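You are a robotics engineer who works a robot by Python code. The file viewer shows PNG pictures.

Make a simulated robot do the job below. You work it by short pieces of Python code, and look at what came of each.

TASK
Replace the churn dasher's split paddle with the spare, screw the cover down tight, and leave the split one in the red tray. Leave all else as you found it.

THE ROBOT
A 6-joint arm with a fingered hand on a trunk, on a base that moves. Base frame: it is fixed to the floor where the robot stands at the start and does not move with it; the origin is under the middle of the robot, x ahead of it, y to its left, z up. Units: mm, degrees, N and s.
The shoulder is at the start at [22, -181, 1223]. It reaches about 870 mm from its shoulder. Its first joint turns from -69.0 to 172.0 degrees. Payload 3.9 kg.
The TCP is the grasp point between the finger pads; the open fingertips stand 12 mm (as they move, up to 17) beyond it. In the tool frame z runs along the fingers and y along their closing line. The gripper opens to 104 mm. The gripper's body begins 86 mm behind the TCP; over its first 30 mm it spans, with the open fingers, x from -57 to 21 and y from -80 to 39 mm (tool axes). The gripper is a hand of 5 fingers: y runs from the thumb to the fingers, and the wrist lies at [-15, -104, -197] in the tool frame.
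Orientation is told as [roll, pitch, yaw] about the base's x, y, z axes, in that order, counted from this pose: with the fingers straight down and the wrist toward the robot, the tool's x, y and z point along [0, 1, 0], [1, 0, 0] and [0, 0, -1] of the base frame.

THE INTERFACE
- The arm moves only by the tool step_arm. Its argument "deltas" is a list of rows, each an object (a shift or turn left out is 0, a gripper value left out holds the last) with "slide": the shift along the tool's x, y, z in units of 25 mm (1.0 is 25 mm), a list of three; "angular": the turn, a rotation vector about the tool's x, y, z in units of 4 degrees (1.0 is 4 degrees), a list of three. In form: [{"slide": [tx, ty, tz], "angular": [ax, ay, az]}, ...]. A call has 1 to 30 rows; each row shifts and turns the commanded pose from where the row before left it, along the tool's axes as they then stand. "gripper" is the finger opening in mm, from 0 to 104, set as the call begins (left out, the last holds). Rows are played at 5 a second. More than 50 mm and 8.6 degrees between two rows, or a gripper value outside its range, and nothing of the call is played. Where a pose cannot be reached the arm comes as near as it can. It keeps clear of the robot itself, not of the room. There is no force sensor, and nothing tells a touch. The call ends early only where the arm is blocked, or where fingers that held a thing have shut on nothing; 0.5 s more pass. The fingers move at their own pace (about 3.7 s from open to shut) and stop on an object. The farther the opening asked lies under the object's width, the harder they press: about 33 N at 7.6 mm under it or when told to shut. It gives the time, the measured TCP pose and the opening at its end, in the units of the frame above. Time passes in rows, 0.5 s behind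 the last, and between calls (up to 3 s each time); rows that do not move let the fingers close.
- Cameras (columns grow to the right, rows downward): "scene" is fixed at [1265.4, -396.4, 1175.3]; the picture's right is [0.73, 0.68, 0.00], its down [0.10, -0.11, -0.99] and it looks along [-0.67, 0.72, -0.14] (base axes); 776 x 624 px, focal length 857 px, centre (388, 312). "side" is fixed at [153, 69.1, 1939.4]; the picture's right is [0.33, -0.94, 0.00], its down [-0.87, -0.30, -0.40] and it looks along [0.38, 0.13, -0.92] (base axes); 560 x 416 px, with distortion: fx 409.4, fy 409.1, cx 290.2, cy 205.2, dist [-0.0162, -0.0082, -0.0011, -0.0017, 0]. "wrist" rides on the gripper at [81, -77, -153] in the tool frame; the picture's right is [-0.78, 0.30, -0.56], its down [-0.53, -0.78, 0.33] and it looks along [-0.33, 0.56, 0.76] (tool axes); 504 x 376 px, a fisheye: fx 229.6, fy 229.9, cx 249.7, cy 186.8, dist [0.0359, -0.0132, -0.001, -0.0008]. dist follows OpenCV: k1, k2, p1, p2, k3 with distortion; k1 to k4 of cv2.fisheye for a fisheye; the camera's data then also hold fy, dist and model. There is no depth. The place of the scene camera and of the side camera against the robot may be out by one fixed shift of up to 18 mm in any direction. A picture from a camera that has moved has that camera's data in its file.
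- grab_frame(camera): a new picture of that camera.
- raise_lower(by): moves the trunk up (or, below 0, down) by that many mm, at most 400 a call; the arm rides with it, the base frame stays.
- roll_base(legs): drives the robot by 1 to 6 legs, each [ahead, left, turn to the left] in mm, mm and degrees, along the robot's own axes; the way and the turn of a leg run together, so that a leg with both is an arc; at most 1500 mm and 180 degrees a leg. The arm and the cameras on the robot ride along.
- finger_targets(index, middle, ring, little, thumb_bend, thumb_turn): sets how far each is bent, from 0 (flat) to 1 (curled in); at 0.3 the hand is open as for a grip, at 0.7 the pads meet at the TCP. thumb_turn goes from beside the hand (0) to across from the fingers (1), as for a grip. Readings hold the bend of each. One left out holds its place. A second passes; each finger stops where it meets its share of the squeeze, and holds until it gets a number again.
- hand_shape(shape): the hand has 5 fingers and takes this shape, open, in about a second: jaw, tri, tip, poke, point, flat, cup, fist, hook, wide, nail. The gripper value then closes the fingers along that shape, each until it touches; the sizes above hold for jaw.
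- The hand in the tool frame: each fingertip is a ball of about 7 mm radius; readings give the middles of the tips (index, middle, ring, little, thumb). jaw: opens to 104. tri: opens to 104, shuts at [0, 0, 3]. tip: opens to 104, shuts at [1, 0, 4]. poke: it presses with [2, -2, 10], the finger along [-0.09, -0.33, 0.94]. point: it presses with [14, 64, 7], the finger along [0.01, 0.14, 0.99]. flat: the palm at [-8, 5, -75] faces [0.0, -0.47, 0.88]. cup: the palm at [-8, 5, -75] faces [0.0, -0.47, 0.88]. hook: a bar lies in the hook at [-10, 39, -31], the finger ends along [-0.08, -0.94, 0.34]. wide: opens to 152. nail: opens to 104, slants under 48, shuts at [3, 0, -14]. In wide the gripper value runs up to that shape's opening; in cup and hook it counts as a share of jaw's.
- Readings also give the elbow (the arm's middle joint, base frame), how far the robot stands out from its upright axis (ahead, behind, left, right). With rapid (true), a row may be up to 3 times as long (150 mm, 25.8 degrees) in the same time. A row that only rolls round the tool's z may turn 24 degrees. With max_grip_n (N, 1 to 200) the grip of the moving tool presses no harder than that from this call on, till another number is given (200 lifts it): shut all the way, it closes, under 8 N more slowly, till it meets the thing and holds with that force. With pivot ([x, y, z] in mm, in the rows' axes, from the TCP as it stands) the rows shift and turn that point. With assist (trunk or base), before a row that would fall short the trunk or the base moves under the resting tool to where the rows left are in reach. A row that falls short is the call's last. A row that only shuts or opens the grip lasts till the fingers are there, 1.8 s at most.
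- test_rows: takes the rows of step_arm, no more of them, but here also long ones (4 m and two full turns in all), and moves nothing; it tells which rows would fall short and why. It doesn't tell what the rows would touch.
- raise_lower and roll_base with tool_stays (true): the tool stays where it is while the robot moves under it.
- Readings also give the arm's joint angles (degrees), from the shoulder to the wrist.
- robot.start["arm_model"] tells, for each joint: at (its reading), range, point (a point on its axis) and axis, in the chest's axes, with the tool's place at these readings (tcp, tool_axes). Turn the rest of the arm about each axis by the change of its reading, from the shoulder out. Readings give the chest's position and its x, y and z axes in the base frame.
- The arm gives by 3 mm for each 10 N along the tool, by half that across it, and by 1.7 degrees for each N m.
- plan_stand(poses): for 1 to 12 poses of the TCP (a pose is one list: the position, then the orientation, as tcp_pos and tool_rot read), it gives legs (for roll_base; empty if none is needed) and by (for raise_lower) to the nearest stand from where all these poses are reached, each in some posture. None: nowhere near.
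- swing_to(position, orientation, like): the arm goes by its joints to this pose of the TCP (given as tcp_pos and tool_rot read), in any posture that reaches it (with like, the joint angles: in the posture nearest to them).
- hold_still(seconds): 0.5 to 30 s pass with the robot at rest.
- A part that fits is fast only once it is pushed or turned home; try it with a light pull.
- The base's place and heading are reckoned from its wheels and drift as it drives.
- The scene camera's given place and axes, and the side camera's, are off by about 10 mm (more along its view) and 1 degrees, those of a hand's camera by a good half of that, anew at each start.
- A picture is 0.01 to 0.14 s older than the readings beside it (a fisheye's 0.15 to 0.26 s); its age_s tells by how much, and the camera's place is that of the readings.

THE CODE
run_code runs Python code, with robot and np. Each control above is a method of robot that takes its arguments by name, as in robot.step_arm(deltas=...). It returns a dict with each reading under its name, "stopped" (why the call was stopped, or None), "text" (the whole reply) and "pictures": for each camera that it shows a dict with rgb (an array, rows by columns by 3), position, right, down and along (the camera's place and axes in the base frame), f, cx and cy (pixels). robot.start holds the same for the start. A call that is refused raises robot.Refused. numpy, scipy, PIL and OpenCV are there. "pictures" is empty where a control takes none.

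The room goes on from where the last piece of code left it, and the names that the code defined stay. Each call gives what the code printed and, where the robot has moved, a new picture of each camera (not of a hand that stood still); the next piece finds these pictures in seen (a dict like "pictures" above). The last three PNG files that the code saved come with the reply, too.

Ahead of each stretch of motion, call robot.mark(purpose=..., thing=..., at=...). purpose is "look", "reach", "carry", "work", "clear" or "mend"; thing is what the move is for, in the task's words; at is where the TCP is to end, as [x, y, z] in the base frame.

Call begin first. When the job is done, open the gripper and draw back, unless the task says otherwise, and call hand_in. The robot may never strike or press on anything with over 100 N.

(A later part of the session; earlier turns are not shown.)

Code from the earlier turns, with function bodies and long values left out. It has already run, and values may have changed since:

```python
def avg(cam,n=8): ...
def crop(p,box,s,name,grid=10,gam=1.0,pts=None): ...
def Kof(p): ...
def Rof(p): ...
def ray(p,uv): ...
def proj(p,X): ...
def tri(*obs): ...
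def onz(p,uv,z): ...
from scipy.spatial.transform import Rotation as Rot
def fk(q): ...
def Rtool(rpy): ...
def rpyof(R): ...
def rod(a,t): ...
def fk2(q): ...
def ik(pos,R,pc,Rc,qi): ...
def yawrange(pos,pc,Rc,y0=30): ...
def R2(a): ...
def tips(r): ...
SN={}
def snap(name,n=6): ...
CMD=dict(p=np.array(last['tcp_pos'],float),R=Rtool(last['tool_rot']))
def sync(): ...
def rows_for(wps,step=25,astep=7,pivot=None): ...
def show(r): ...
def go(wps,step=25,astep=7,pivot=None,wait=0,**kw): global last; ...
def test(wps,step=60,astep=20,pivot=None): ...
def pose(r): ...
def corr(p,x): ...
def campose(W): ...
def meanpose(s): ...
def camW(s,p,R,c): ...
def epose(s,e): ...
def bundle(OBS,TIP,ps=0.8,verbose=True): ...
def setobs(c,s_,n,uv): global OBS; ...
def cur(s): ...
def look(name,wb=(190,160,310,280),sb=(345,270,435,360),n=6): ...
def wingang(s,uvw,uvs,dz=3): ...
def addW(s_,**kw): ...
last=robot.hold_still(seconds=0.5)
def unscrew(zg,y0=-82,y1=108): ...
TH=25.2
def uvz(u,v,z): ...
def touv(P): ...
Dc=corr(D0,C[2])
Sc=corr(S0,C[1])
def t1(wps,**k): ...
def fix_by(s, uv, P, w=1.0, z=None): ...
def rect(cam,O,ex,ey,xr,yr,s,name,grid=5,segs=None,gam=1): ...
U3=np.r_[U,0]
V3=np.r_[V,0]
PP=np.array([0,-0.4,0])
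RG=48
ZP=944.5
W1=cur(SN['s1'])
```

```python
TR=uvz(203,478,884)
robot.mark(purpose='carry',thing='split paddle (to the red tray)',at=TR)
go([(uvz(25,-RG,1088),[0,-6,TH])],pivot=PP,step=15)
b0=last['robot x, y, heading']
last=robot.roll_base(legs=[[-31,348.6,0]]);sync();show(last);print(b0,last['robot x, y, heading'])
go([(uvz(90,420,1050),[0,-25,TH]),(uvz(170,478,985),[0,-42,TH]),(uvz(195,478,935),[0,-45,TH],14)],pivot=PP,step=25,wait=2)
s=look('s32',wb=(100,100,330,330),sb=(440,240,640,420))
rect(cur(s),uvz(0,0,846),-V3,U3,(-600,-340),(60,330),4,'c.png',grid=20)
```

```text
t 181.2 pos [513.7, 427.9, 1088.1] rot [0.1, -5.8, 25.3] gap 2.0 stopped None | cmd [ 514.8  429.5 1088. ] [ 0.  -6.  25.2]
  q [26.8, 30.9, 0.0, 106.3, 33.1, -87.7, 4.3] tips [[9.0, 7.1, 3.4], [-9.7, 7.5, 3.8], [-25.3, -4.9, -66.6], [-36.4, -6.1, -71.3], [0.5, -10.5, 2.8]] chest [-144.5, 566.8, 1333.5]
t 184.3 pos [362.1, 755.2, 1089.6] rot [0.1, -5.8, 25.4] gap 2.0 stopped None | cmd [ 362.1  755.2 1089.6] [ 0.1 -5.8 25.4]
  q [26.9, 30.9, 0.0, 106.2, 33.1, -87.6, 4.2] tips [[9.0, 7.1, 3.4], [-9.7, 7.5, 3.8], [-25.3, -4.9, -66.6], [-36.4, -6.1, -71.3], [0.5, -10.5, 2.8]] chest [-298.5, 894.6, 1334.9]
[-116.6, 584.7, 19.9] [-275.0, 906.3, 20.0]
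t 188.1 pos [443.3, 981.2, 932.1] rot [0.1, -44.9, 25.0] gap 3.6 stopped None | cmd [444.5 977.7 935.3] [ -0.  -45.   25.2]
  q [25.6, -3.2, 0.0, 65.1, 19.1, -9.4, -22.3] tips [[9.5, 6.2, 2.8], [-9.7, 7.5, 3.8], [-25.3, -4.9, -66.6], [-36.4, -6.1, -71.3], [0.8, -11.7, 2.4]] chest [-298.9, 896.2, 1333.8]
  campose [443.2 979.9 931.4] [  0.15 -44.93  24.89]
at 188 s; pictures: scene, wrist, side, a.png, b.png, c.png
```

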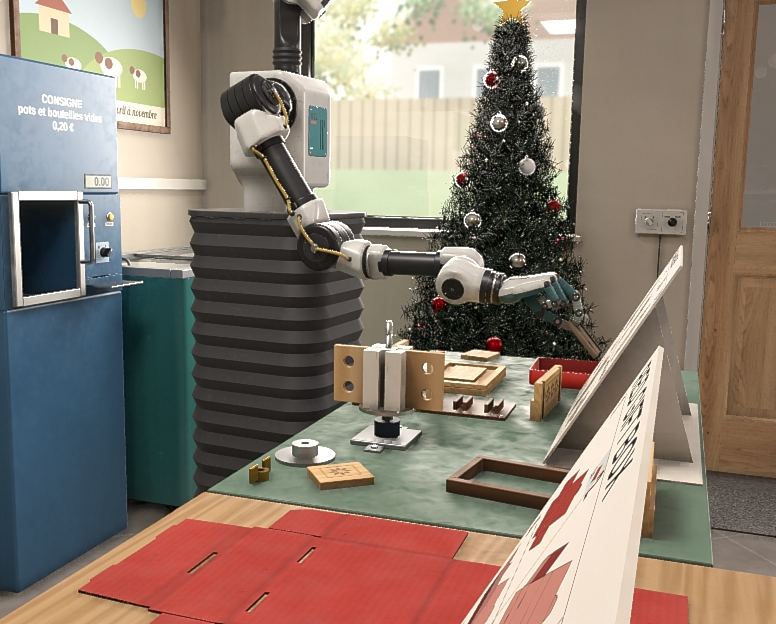

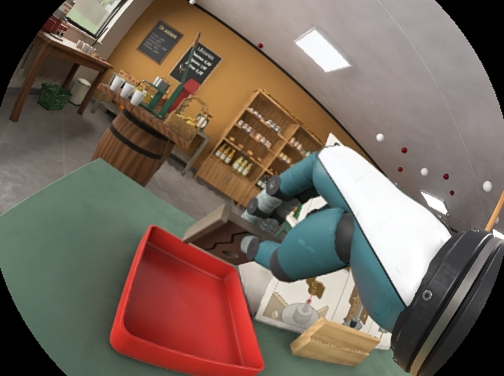

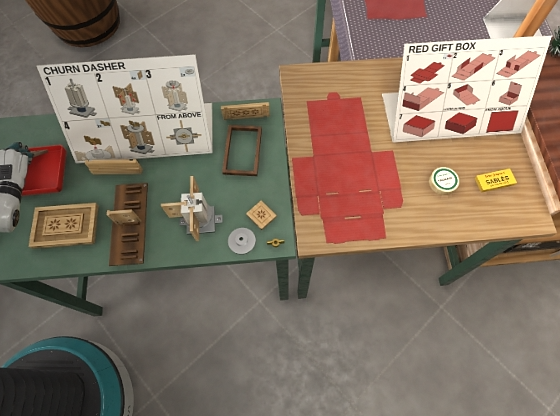

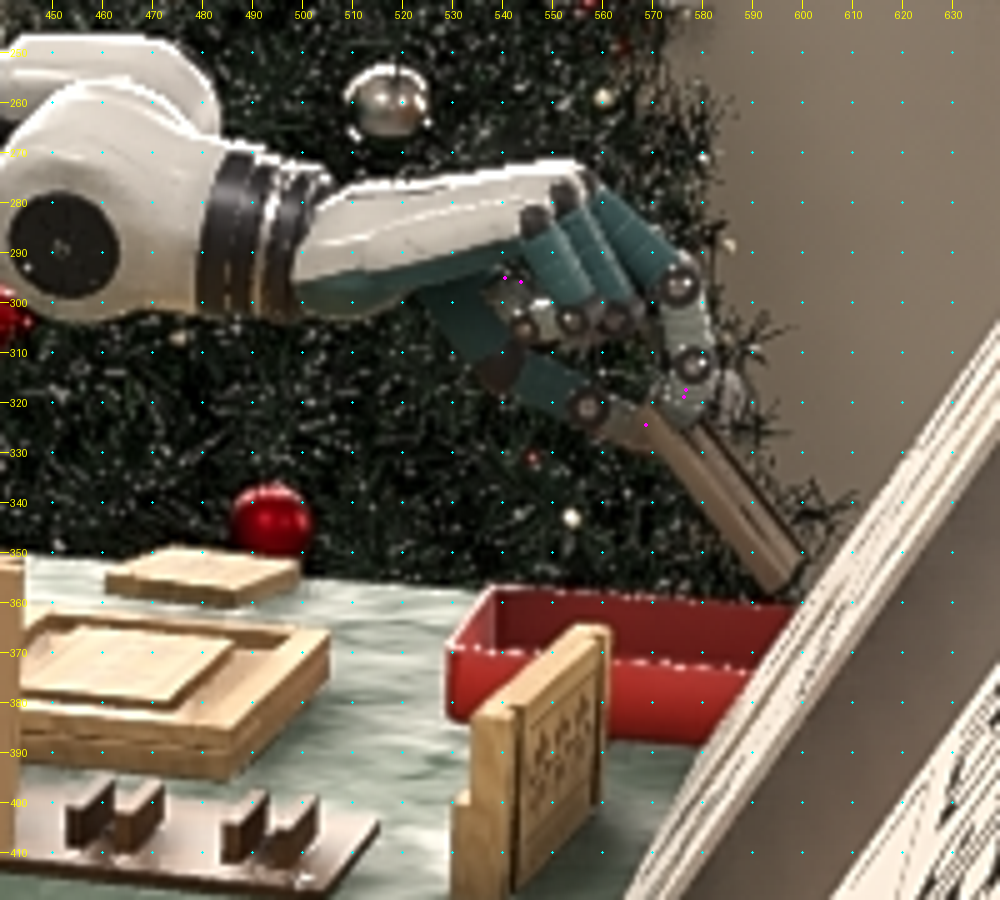

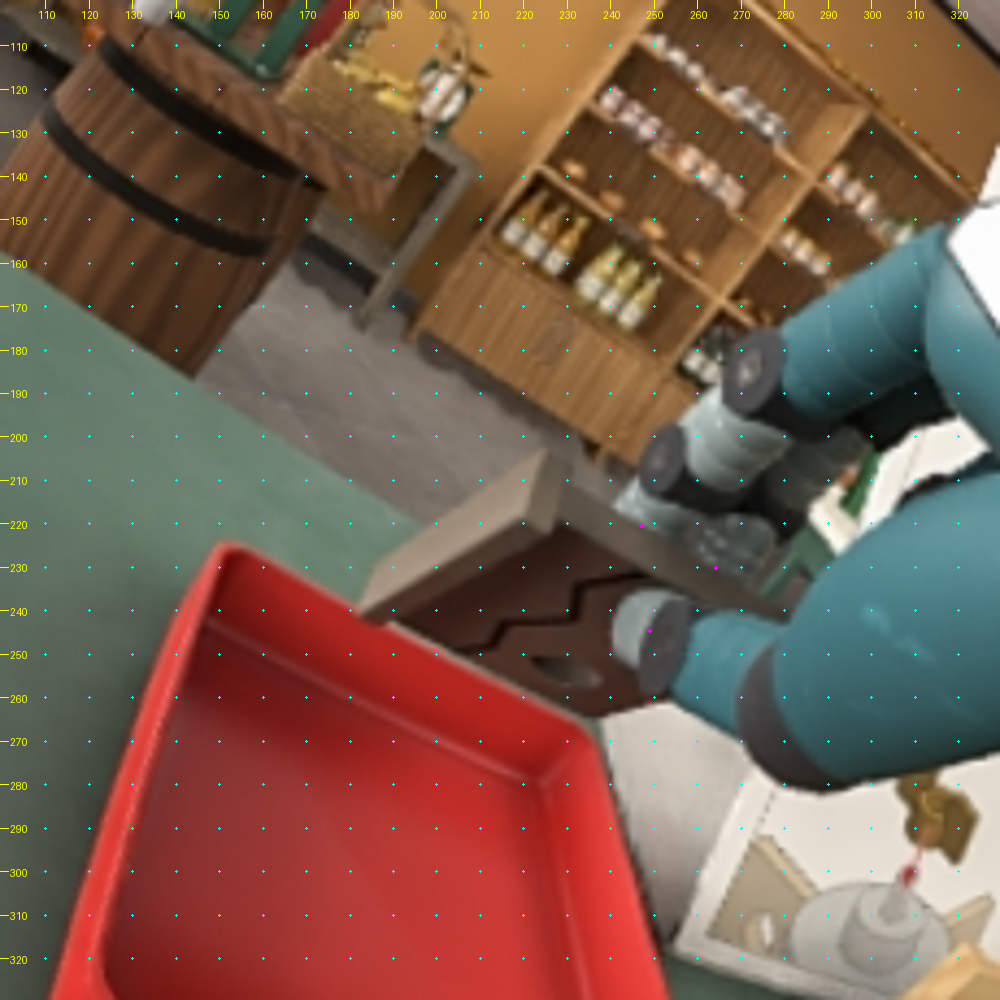

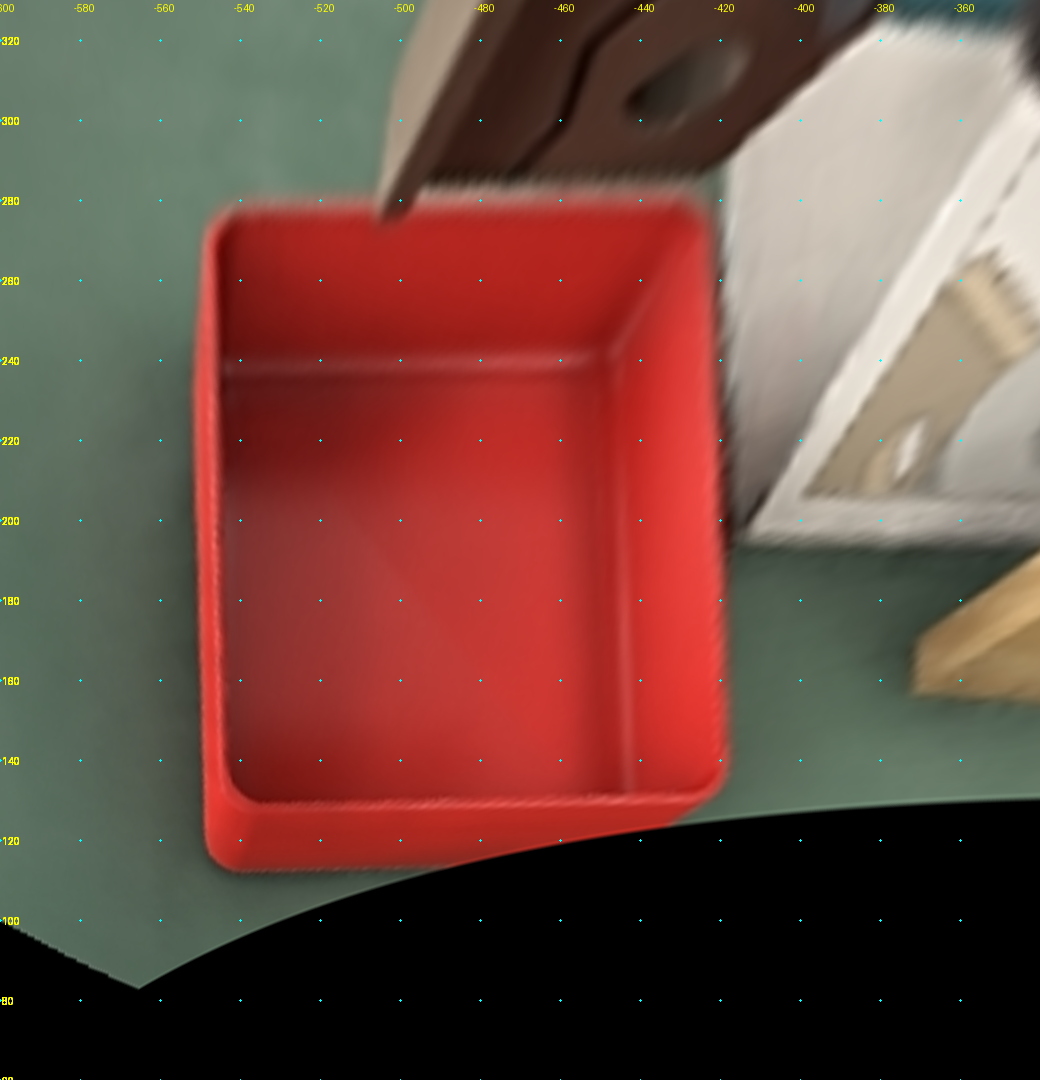

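```python
def jpath(wps,pivot,step=10):
    pc_=np.array(last['chest position']);Rc_=np.array(last['chest axes']).T;q=np.array(last['joint angles'])
    rows,_,_=rows_for(wps,step,3,pivot);p,R=CMD['p'].copy(),CMD['R'].copy();out=[]
    for r_ in rows:
        p=p+R@np.array(r_['slide'])*25;R=R@Rot.from_rotvec(np.radians(np.array(r_['angular'])*4)).as_matrix()
        q,e=ik(p,R,pc_,Rc_,q);out.append(np.r_[q,e])
    return np.array(out).round(0)
CMD['p']=meanpose(SN['s32'])[0]
for pt,yw in[(-45,25),(-50,25),(-50,22),(-48,21),(-40,25),(-45,32)]:
    print(pt,yw,jpath([(uvz(198,483,885),[0,pt,yw])],PP)[:,4:].tolist())
```

```text
-45 25 [[26.0, -8.0, -28.0, 0.0], [31.0, -7.0, -33.0, 0.0], [37.0, -6.0, -39.0, 0.0], [45.0, -6.0, -47.0, 0.0], [55.0, -5.0, -56.0, 0.0]]
-50 25 [[30.0, -7.0, -32.0, 0.0], [42.0, -6.0, -43.0, 0.0], [59.0, -6.0, -59.0, 0.0], [86.0, -6.0, -84.0, 0.0], [133.0, -12.0, -128.0, 0.0]]
-50 22 [[26.0, -6.0, -29.0, 0.0], [34.0, -4.0, -37.0, 0.0], [49.0, -3.0, -51.0, 0.0], [77.0, -3.0, -77.0, 0.0], [153.0, -12.0, -147.0, 0.0]]
-48 21 [[23.0, -6.0, -26.0, 0.0], [26.0, -4.0, -29.0, 0.0], [32.0, -1.0, -35.0, 0.0], [46.0, -0.0, -48.0, 0.0], [77.0, -1.0, -77.0, 0.0]]
-40 25 [[22.0, -9.0, -25.0, 0.0], [22.0, -8.0, -25.0, 0.0], [23.0, -8.0, -26.0, 0.0], [23.0, -7.0, -26.0, 0.0], [24.0, -7.0, -27.0, 0.0]]
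-45 32 [[33.0, -10.0, -35.0, 0.0], [44.0, -11.0, -45.0, 0.0], [55.0, -12.0, -55.0, 0.0], [67.0, -13.0, -65.0, 0.0], [79.0, -15.0, -77.0, 0.0]]
at 188 s; pictures: none, as the robot has not moved
```

```python
robot.mark(purpose='carry',thing='split paddle (into the red tray)',at=uvz(204,483,889))
go([(uvz(204,483,900),[0,-42,TH],9),(uvz(204,483,889),[0,-42,TH],3)],pivot=PP,wait=2)
s=look('s33',wb=(130,150,330,350),sb=(500,280,620,400))
```

```text
t 190.7 pos [451.1, 982.9, 891.6] rot [-0.3, -41.9, 25.3] gap 3.6 stopped None | cmd [450.5 986.1 889.3] [  0.  -42.   25.2]
  q [29.7, -2.7, 0.0, 54.8, 28.7, -6.4, -31.8] tips [[9.5, 6.2, 2.8], [-9.7, 7.5, 3.8], [-25.3, -4.9, -66.6], [-36.4, -6.1, -71.3], [1.2, -11.2, 1.3]] chest [-298.6, 896.2, 1333.8]
  campose [450.7 984.2 891.9] [ -0.23 -41.91  25.19]
at 191 s; pictures: scene, wrist, side, a.png, b.png
```

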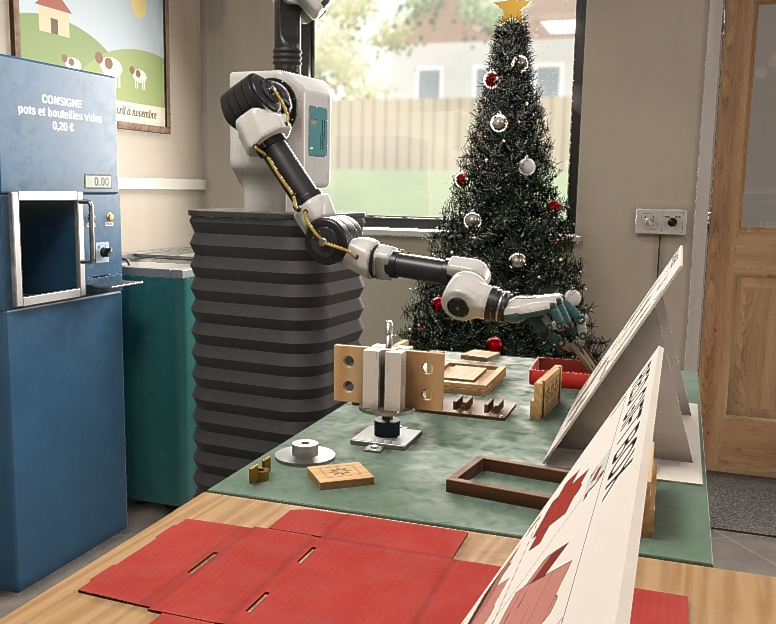

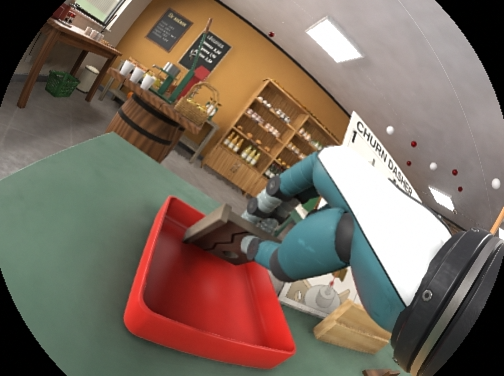

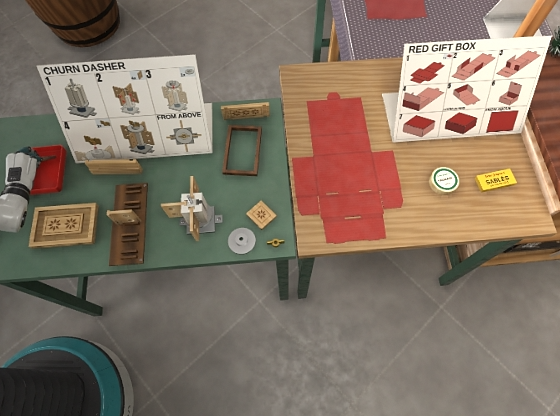

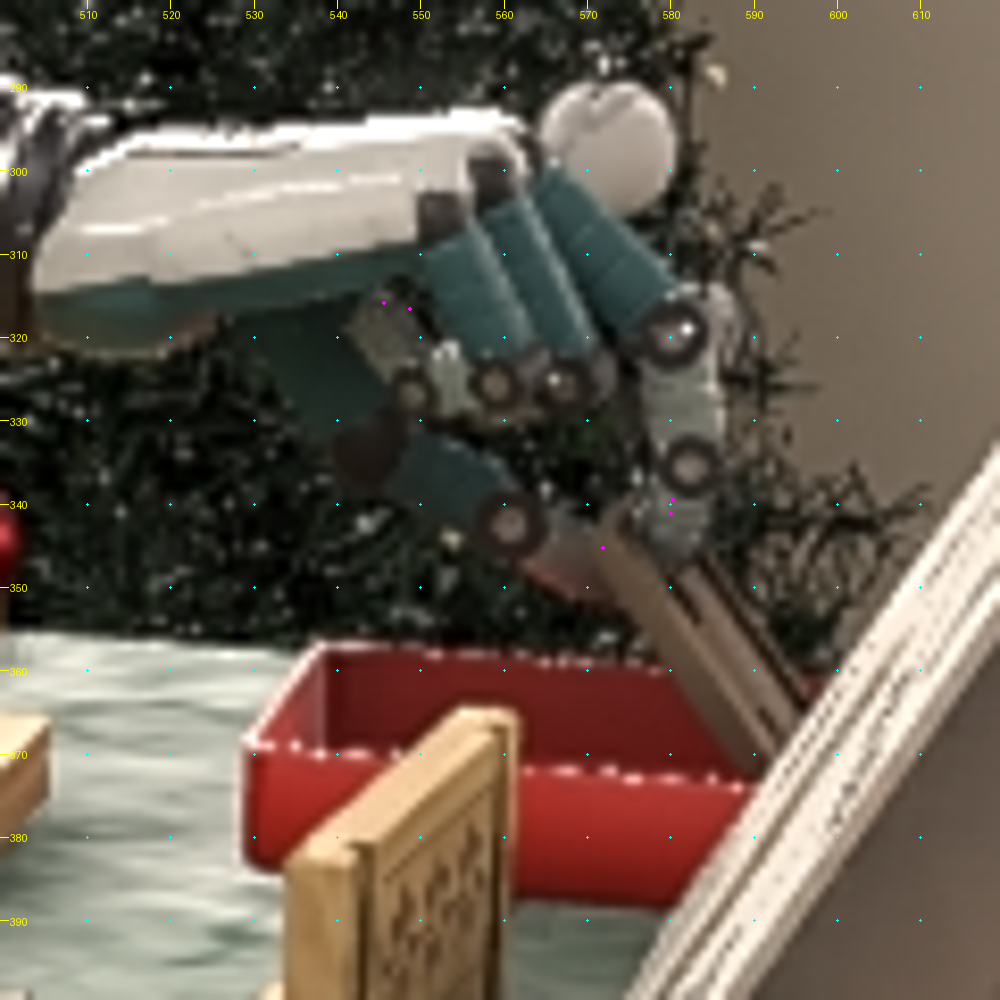

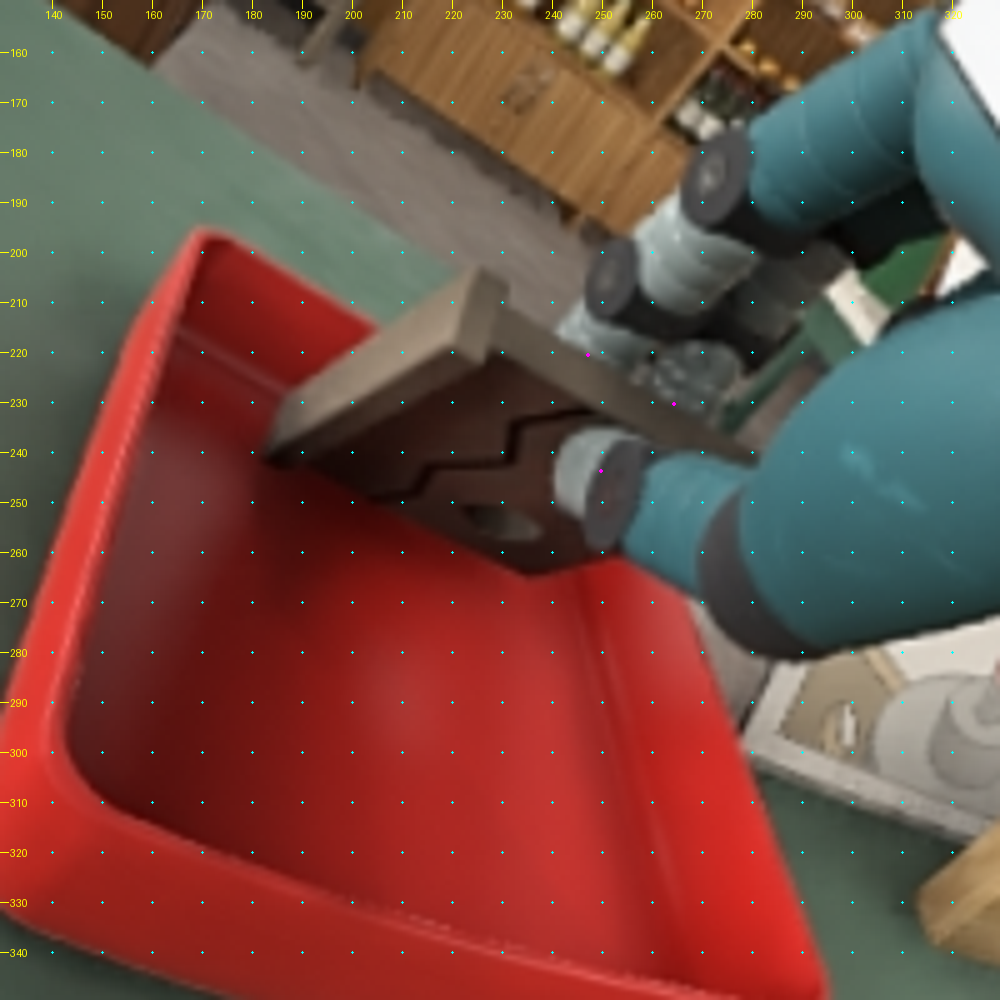

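```python
robot.mark(purpose='clear',thing='split paddle',at=uvz(204,483,888))
go([(uvz(204,483,887),[0,-42,TH],3)],pivot=PP,wait=10,gripper=72)
s=look('s34',wb=(130,150,330,350),sb=(500,280,620,400))
```

```text
t 193.0 pos [450.7, 984.0, 890.2] rot [-0.3, -41.8, 25.3] gap 73.8 stopped None | cmd [450.5 986.1 887.3] [  0.  -42.   25.2]
  q [29.8, -2.6, 0.0, 54.3, 30.2, -6.1, -33.3] tips [[8.8, 43.8, 4.3], [-9.0, 42.7, 4.2], [-25.2, -6.6, -54.7], [-36.3, -7.6, -62.1], [0.5, -46.9, 3.1]] chest [-298.7, 896.2, 1333.8]
  campose [451.3 983.9 889.5] [ -0.22 -41.9   25.1 ]
at 193 s; pictures: scene, wrist, side, a.png, b.png
```

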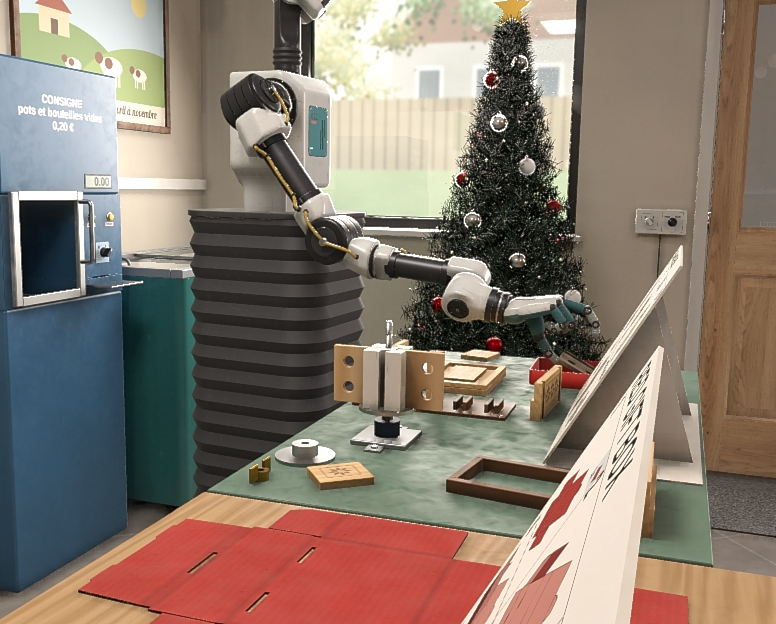

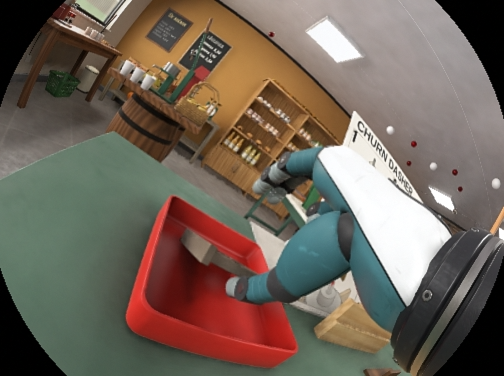

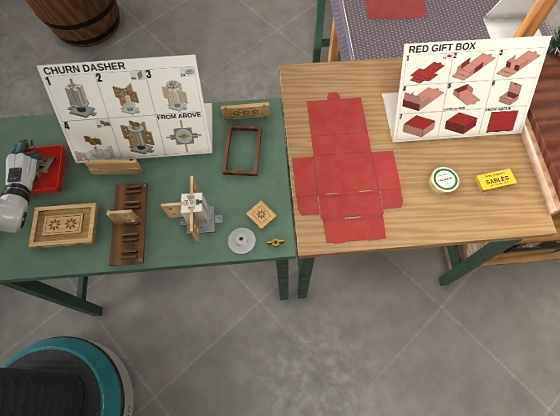

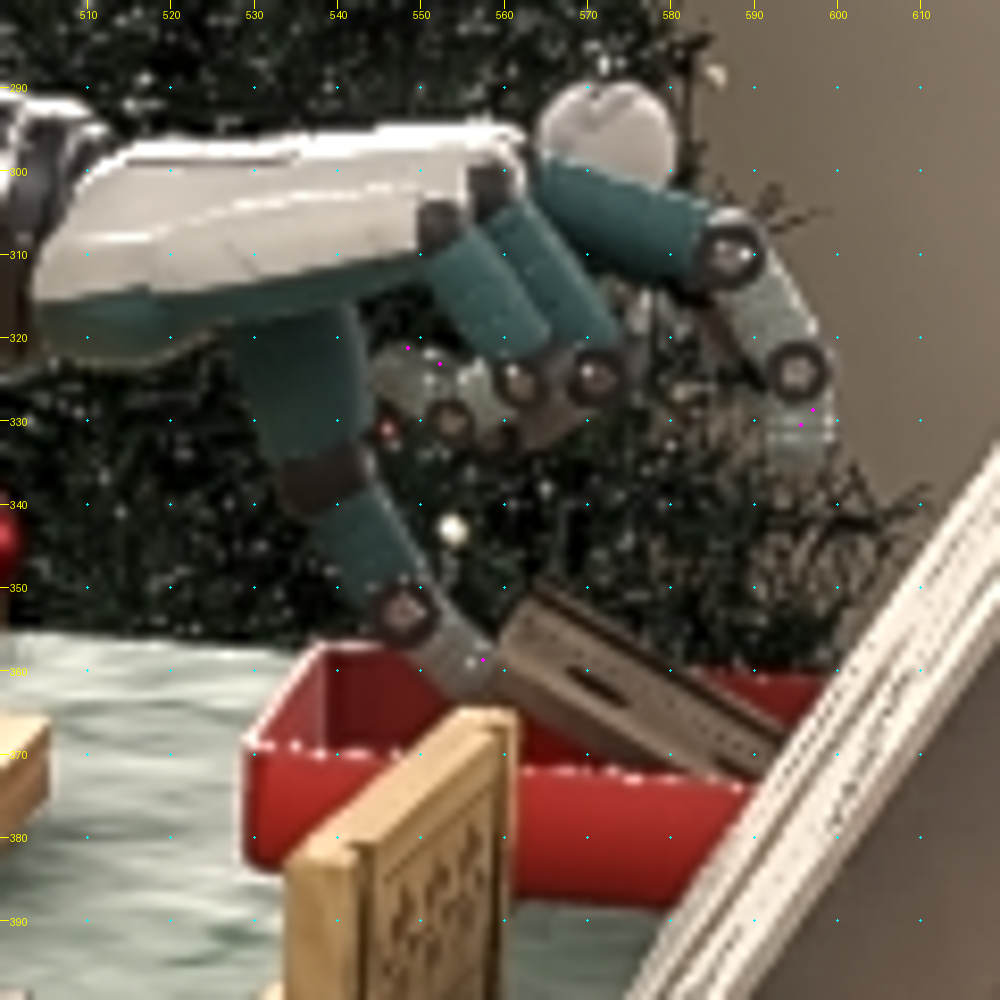

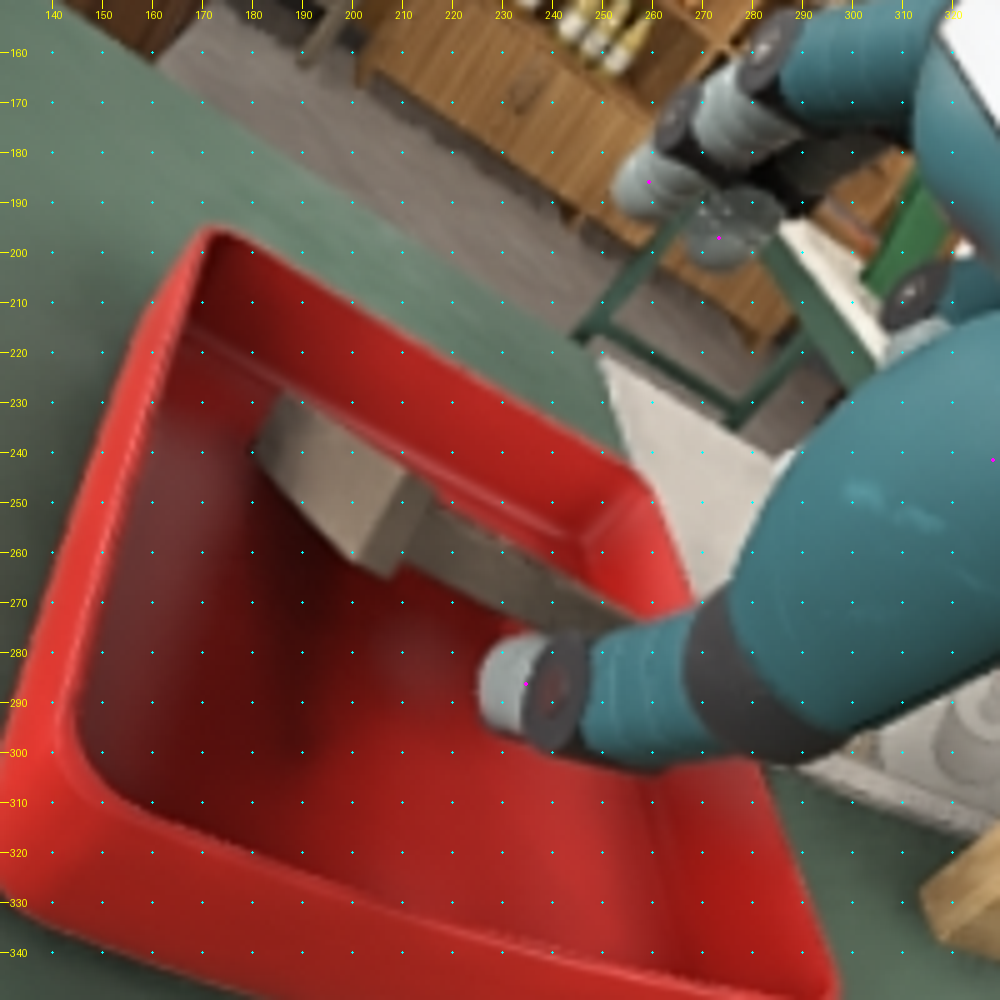

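```python
CMD['p']=meanpose(SN['s34'])[0];PT_=np.array([0.5,-46.5,3])
t0=touv(CMD['p']+CMD['R']@PT_);print(t0)
wp=[(uvz(t0[0]-7,t0[1],t0[2]-16),[0,-34,TH],4),(uvz(t0[0]-15,t0[1],t0[2]-16),[0,-31,TH],3),(uvz(t0[0]-17,t0[1],t0[2]+30),[0,-30,TH],10)]
print(jpath(wp,PT_)[:,4:].tolist());rows,_,_=rows_for(wp,25,7,PT_);tr=robot.test_rows(deltas=rows)['text'];print(tr)
if tr.startswith('every'):
    robot.mark(purpose='clear',thing='split paddle',at=uvz(192,483,912))
    go(wp,pivot=PT_,wait=1)
    s=look('s35',wb=(90,150,310,370),sb=(500,280,620,400))
```

```text
[171.3 481.4 856.5]
[[30.0, -7.0, -32.0, 0.0], [25.0, -7.0, -28.0, 0.0], [21.0, -8.0, -24.0, 0.0], [18.0, -9.0, -21.0, 0.0], [15.0, -9.0, -18.0, 0.0], [13.0, -11.0, -16.0, 0.0], [11.0, -12.0, -14.0, 0.0], [10.0, -13.0, -13.0, 0.0], [8.0, -15.0, -11.0, 0.0], [7.0, -18.0, -10.0, 0.0], [6.0, -20.0, -9.0, 0.0], [5.0, -22.0, -9.0, 0.0], [5.0, -24.0, -8.0, 0.0]]
every row is in reach
fingertips at the last pose, as now bent (base frame): [[473.0, 1004.0, 930.0], [480.0, 988.0, 930.0], [421.0, 942.0, 956.0], [422.0, 931.0, 961.0], [405.0, 962.0, 886.0]]
t 196.2 pos [440.1, 979.2, 910.5] rot [0.2, -30.1, 25.1] gap 72.3 stopped None | cmd [441.3 979.4 912.3] [  0.  -30.   25.2]
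  q [29.7, -3.9, 0.0, 61.5, 3.9, -24.3, -7.8] tips [[8.8, 43.8, 4.3], [-9.0, 42.7, 4.2], [-25.2, -6.6, -54.7], [-36.3, -7.6, -62.1], [-0.1, -45.1, 3.3]] chest [-298.6, 896.3, 1333.8]
  campose [441.5 980.4 912.4] [  0.24 -30.12  25.12]
at 196 s; pictures: scene, wrist, side, a.png, b.png
```

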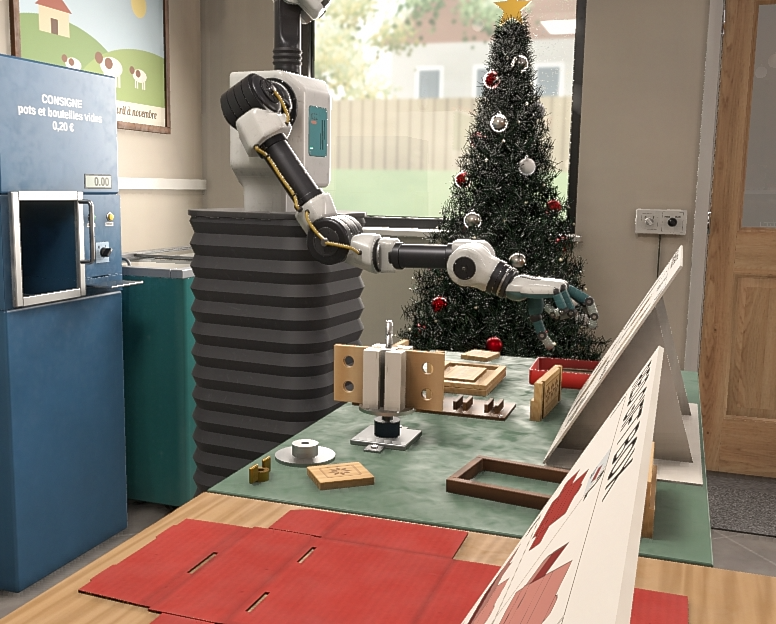

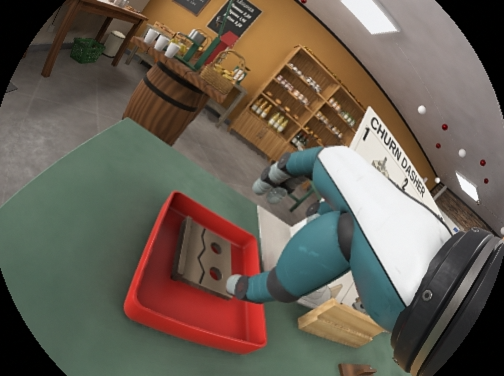

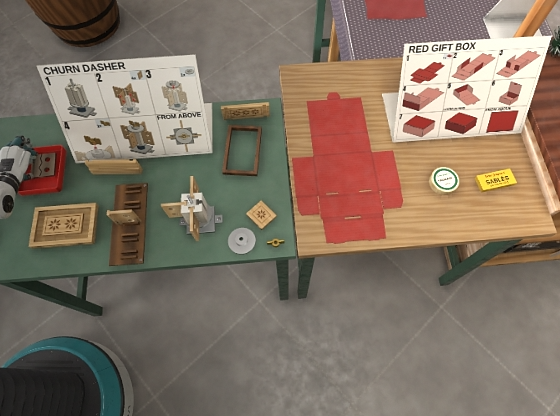

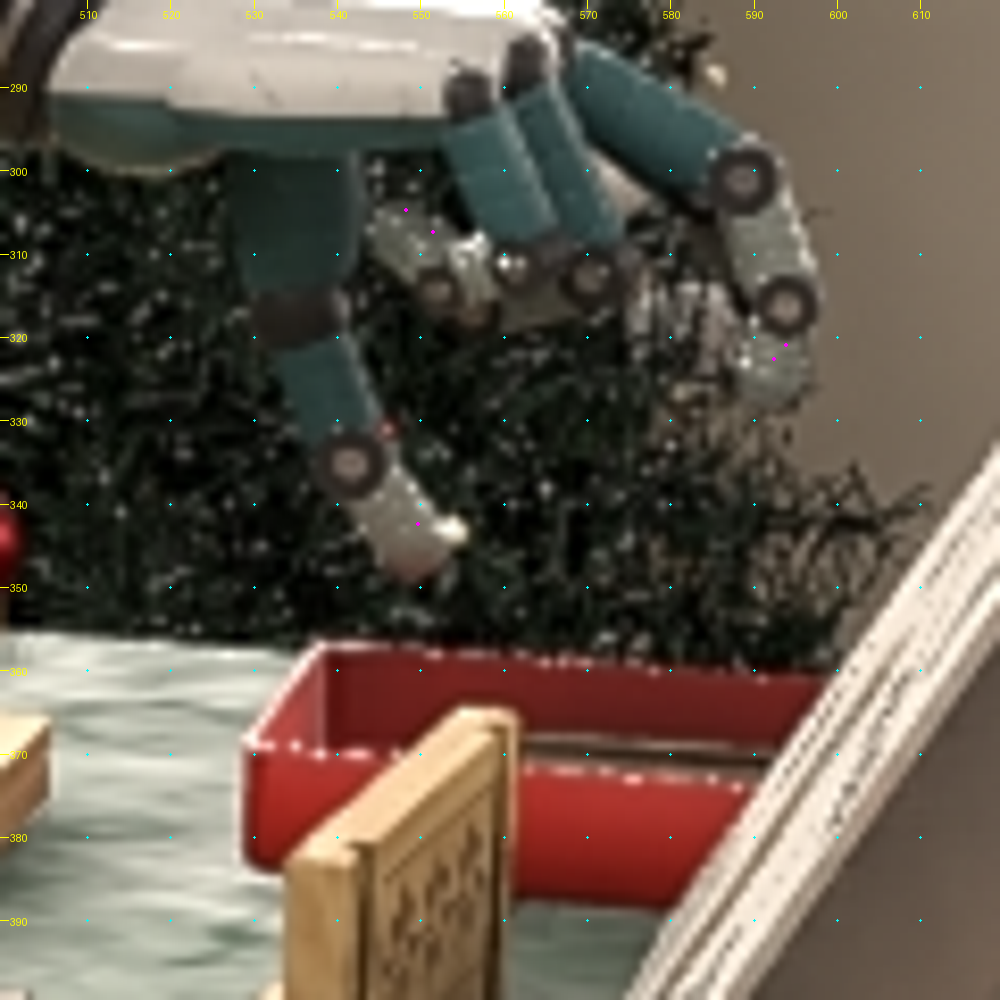

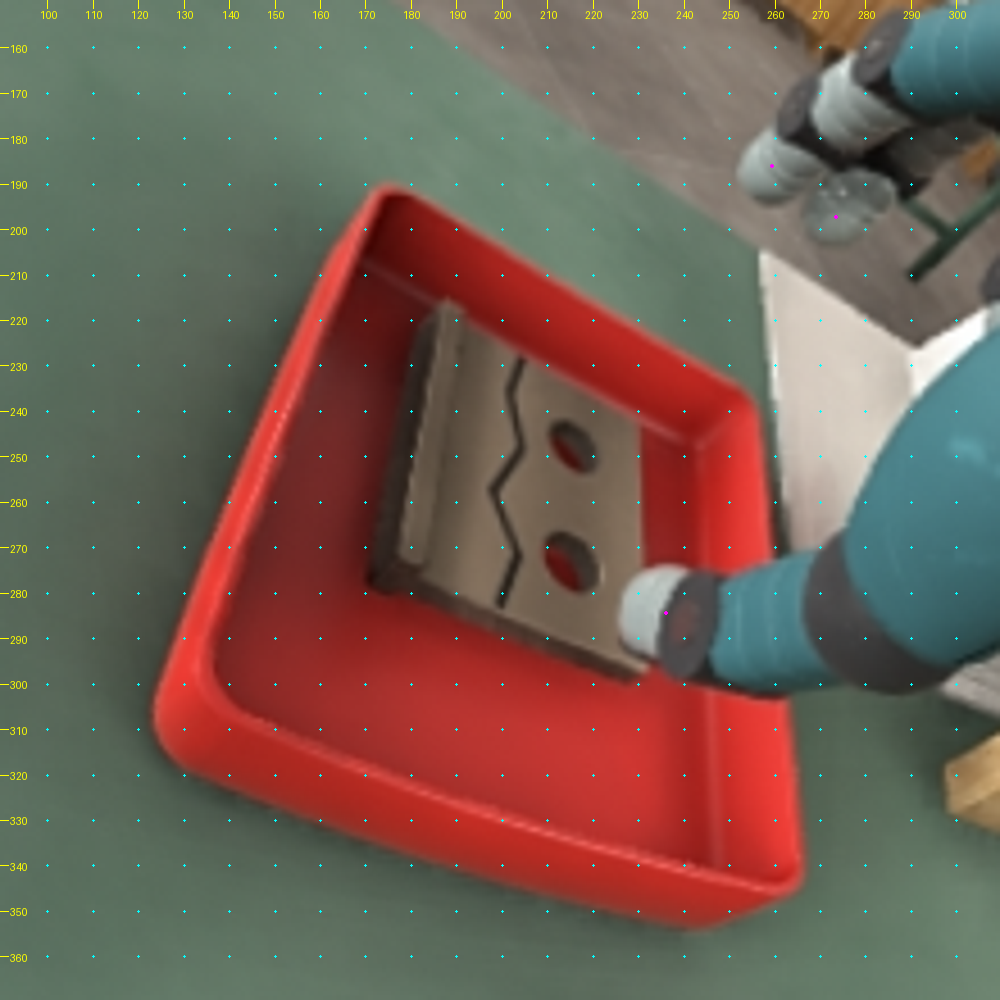

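```python
robot.mark(purpose='reach',thing='spare paddle',at=uvz(12,207,899))
go([(uvz(160,465,950),[0,-24,TH]),(uvz(70,340,975),[0,-10,TH]),(uvz(18,225,962),[0,-3,TH]),(uvz(12,207,935),[0,-3,TH],12)],pivot=PP,step=30,gripper=26,wait=2)
s=look('s36',wb=(150,160,300,310),sb=(380,290,480,390))
rect(cur(s),uvz(0,0,904),-V3,U3,(-270,-140),(-40,60),10,'c.png',grid=5)
```

```text
t 199.8 pos [391.8, 653.0, 935.2] rot [0.2, -3.1, 25.2] gap 24.3 stopped None | cmd [394.4 654.7 935. ] [-0.  -3.  25.2]
  q [20.2, 36.7, 0.0, 80.3, 42.9, -62.9, -12.0] tips [[8.0, 19.9, 4.6], [-9.2, 20.1, 4.0], [-25.5, -6.3, -56.3], [-36.3, -7.6, -62.1], [-0.3, -21.0, 3.0]] chest [-298.2, 892.0, 1333.3]
  campose [392.3 654.8 934.8] [ 0.13 -3.09 25.13]
at 200 s; pictures: scene, wrist, side, a.png, b.png, c.png
```

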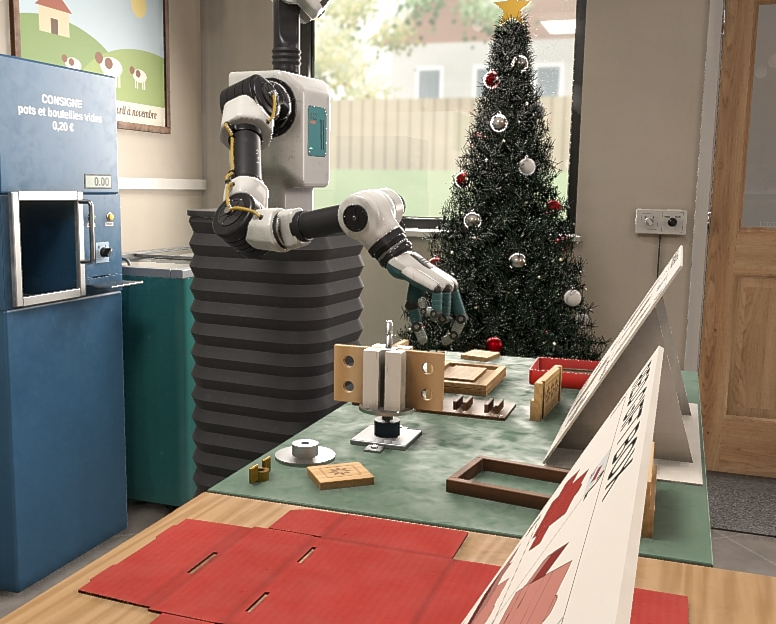

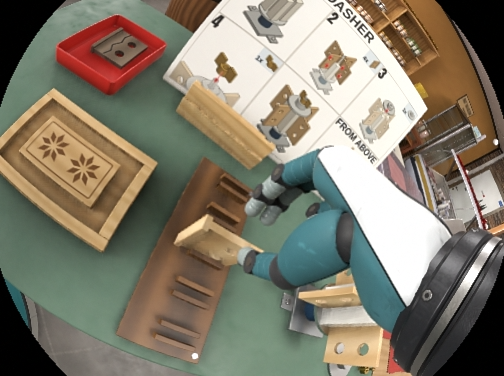

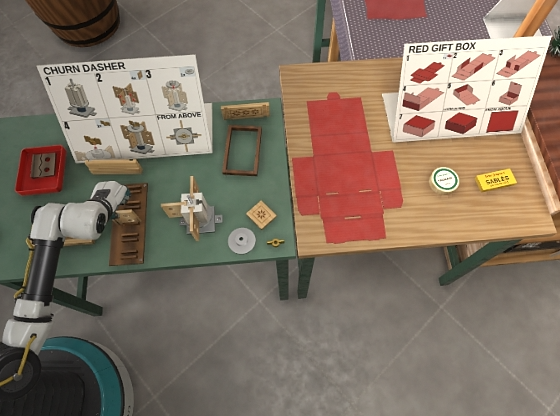

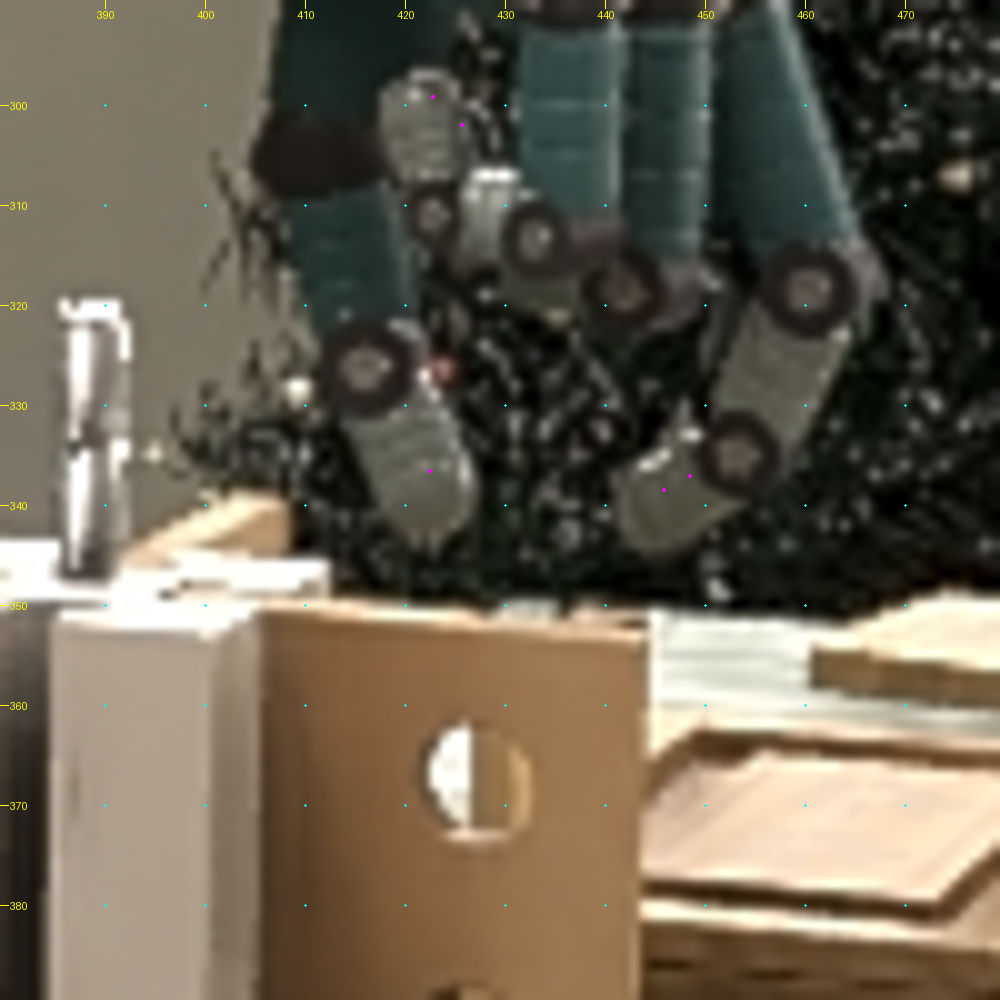

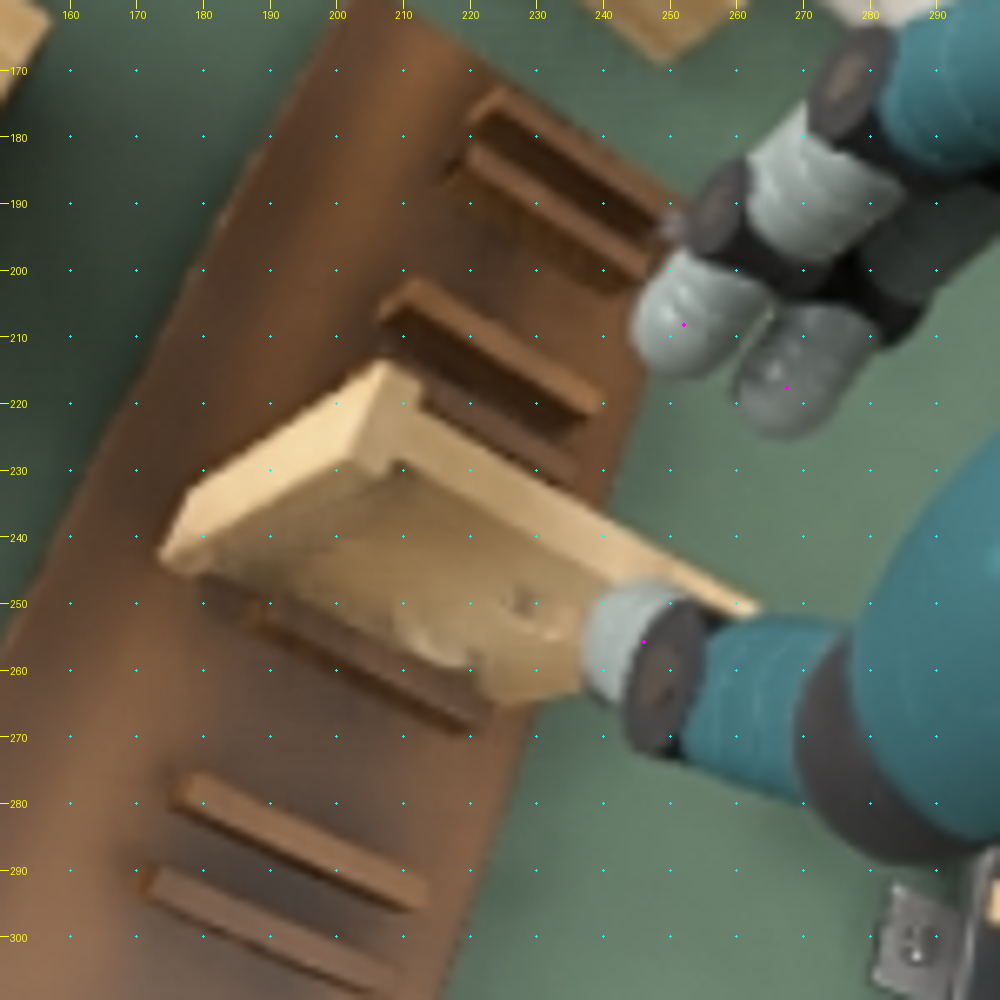

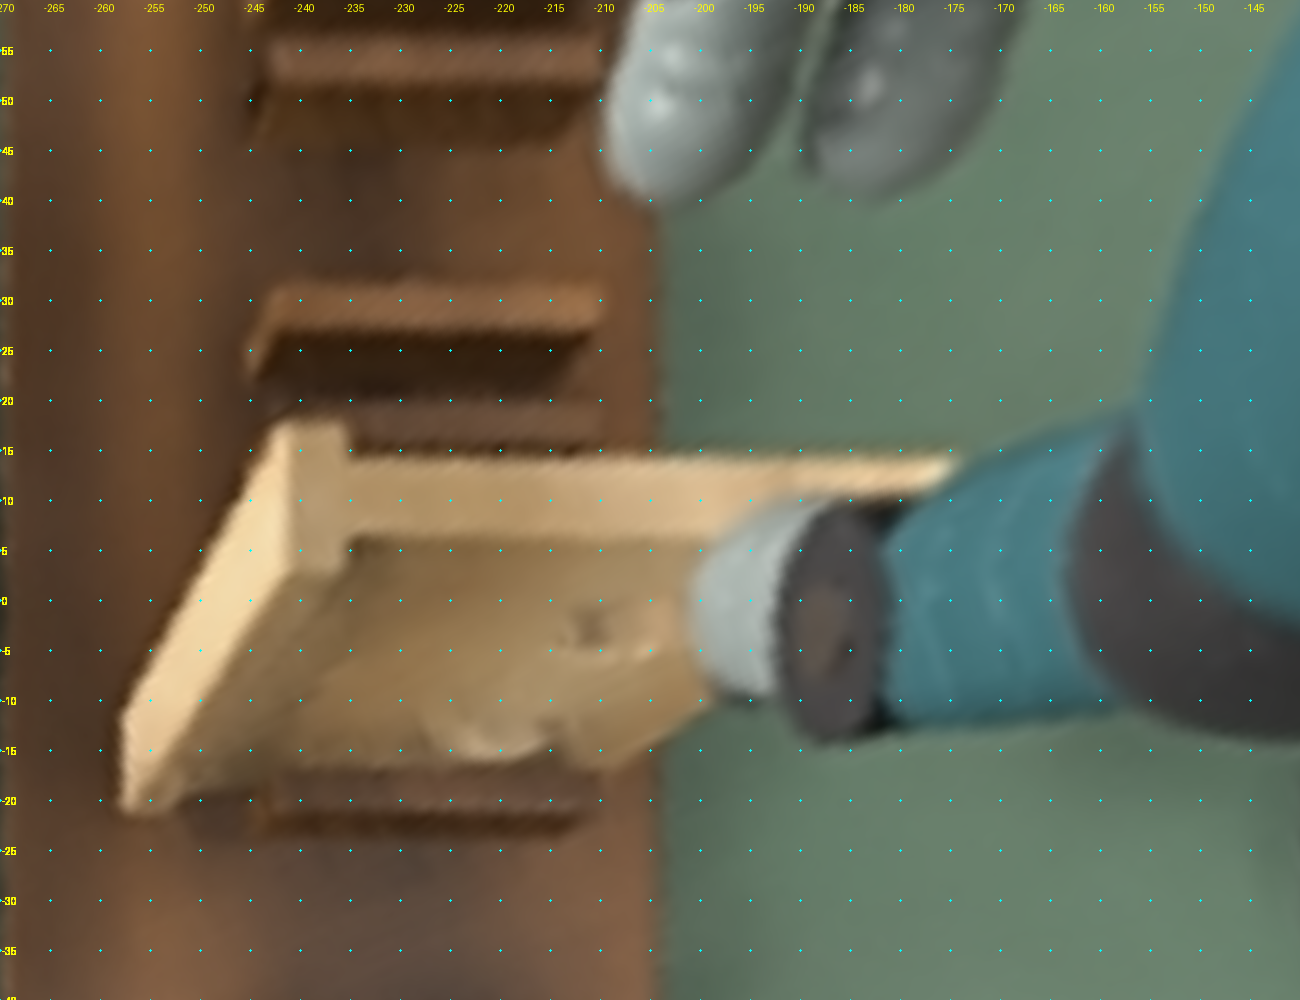

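```python
CMD['p']=meanpose(SN['s36'])[0];PP=np.array([0,-1.5,3.5])
go([(uvz(10.3,205.8,912),[0,-3,TH],8),(uvz(10.3,205.8,895.3),[0,-3,TH],5)],pivot=PP,wait=1)
s=snap('s37');rect(cur(s),uvz(0,0,904),-V3,U3,(-270,-140),(-40,60),8,'c.png',grid=5)
go([],gripper=0,max_grip_n=15,wait=5)
s=look('s38',wb=(150,160,300,310),sb=(380,290,480,390))
```

```text
t 201.6 pos [395.4, 653.8, 897.8] rot [0.1, -3.0, 25.3] gap 24.3 stopped None | cmd [394.2 653.2 898.9] [-0.  -3.  25.2]
  q [21.0, 34.1, 0.0, 73.9, 42.3, -58.6, -16.4] tips [[8.0, 19.9, 4.6], [-9.2, 20.1, 4.0], [-25.5, -6.3, -56.3], [-36.3, -7.6, -62.1], [-0.3, -21.0, 3.0]] chest [-298.1, 892.3, 1333.3]
t 203.8 pos [396.1, 653.8, 898.4] rot [0.1, -3.0, 25.2] gap 3.3 stopped None | cmd [394.2 653.2 898.9] [-0.  -3.  25.2]
  q [21.0, 34.1, 0.0, 74.0, 42.2, -58.6, -16.2] tips [[9.0, 9.1, 4.1], [-9.1, 10.1, 3.9], [-24.5, -6.4, -64.2], [-37.5, -5.3, -69.3], [-0.5, -8.6, 2.3]] chest [-298.2, 892.2, 1333.3]
  campose [396.7 654.2 900.2] [-0.   -3.23 25.06]
at 204 s; pictures: scene, wrist, side, c.png, a.png, b.png
```

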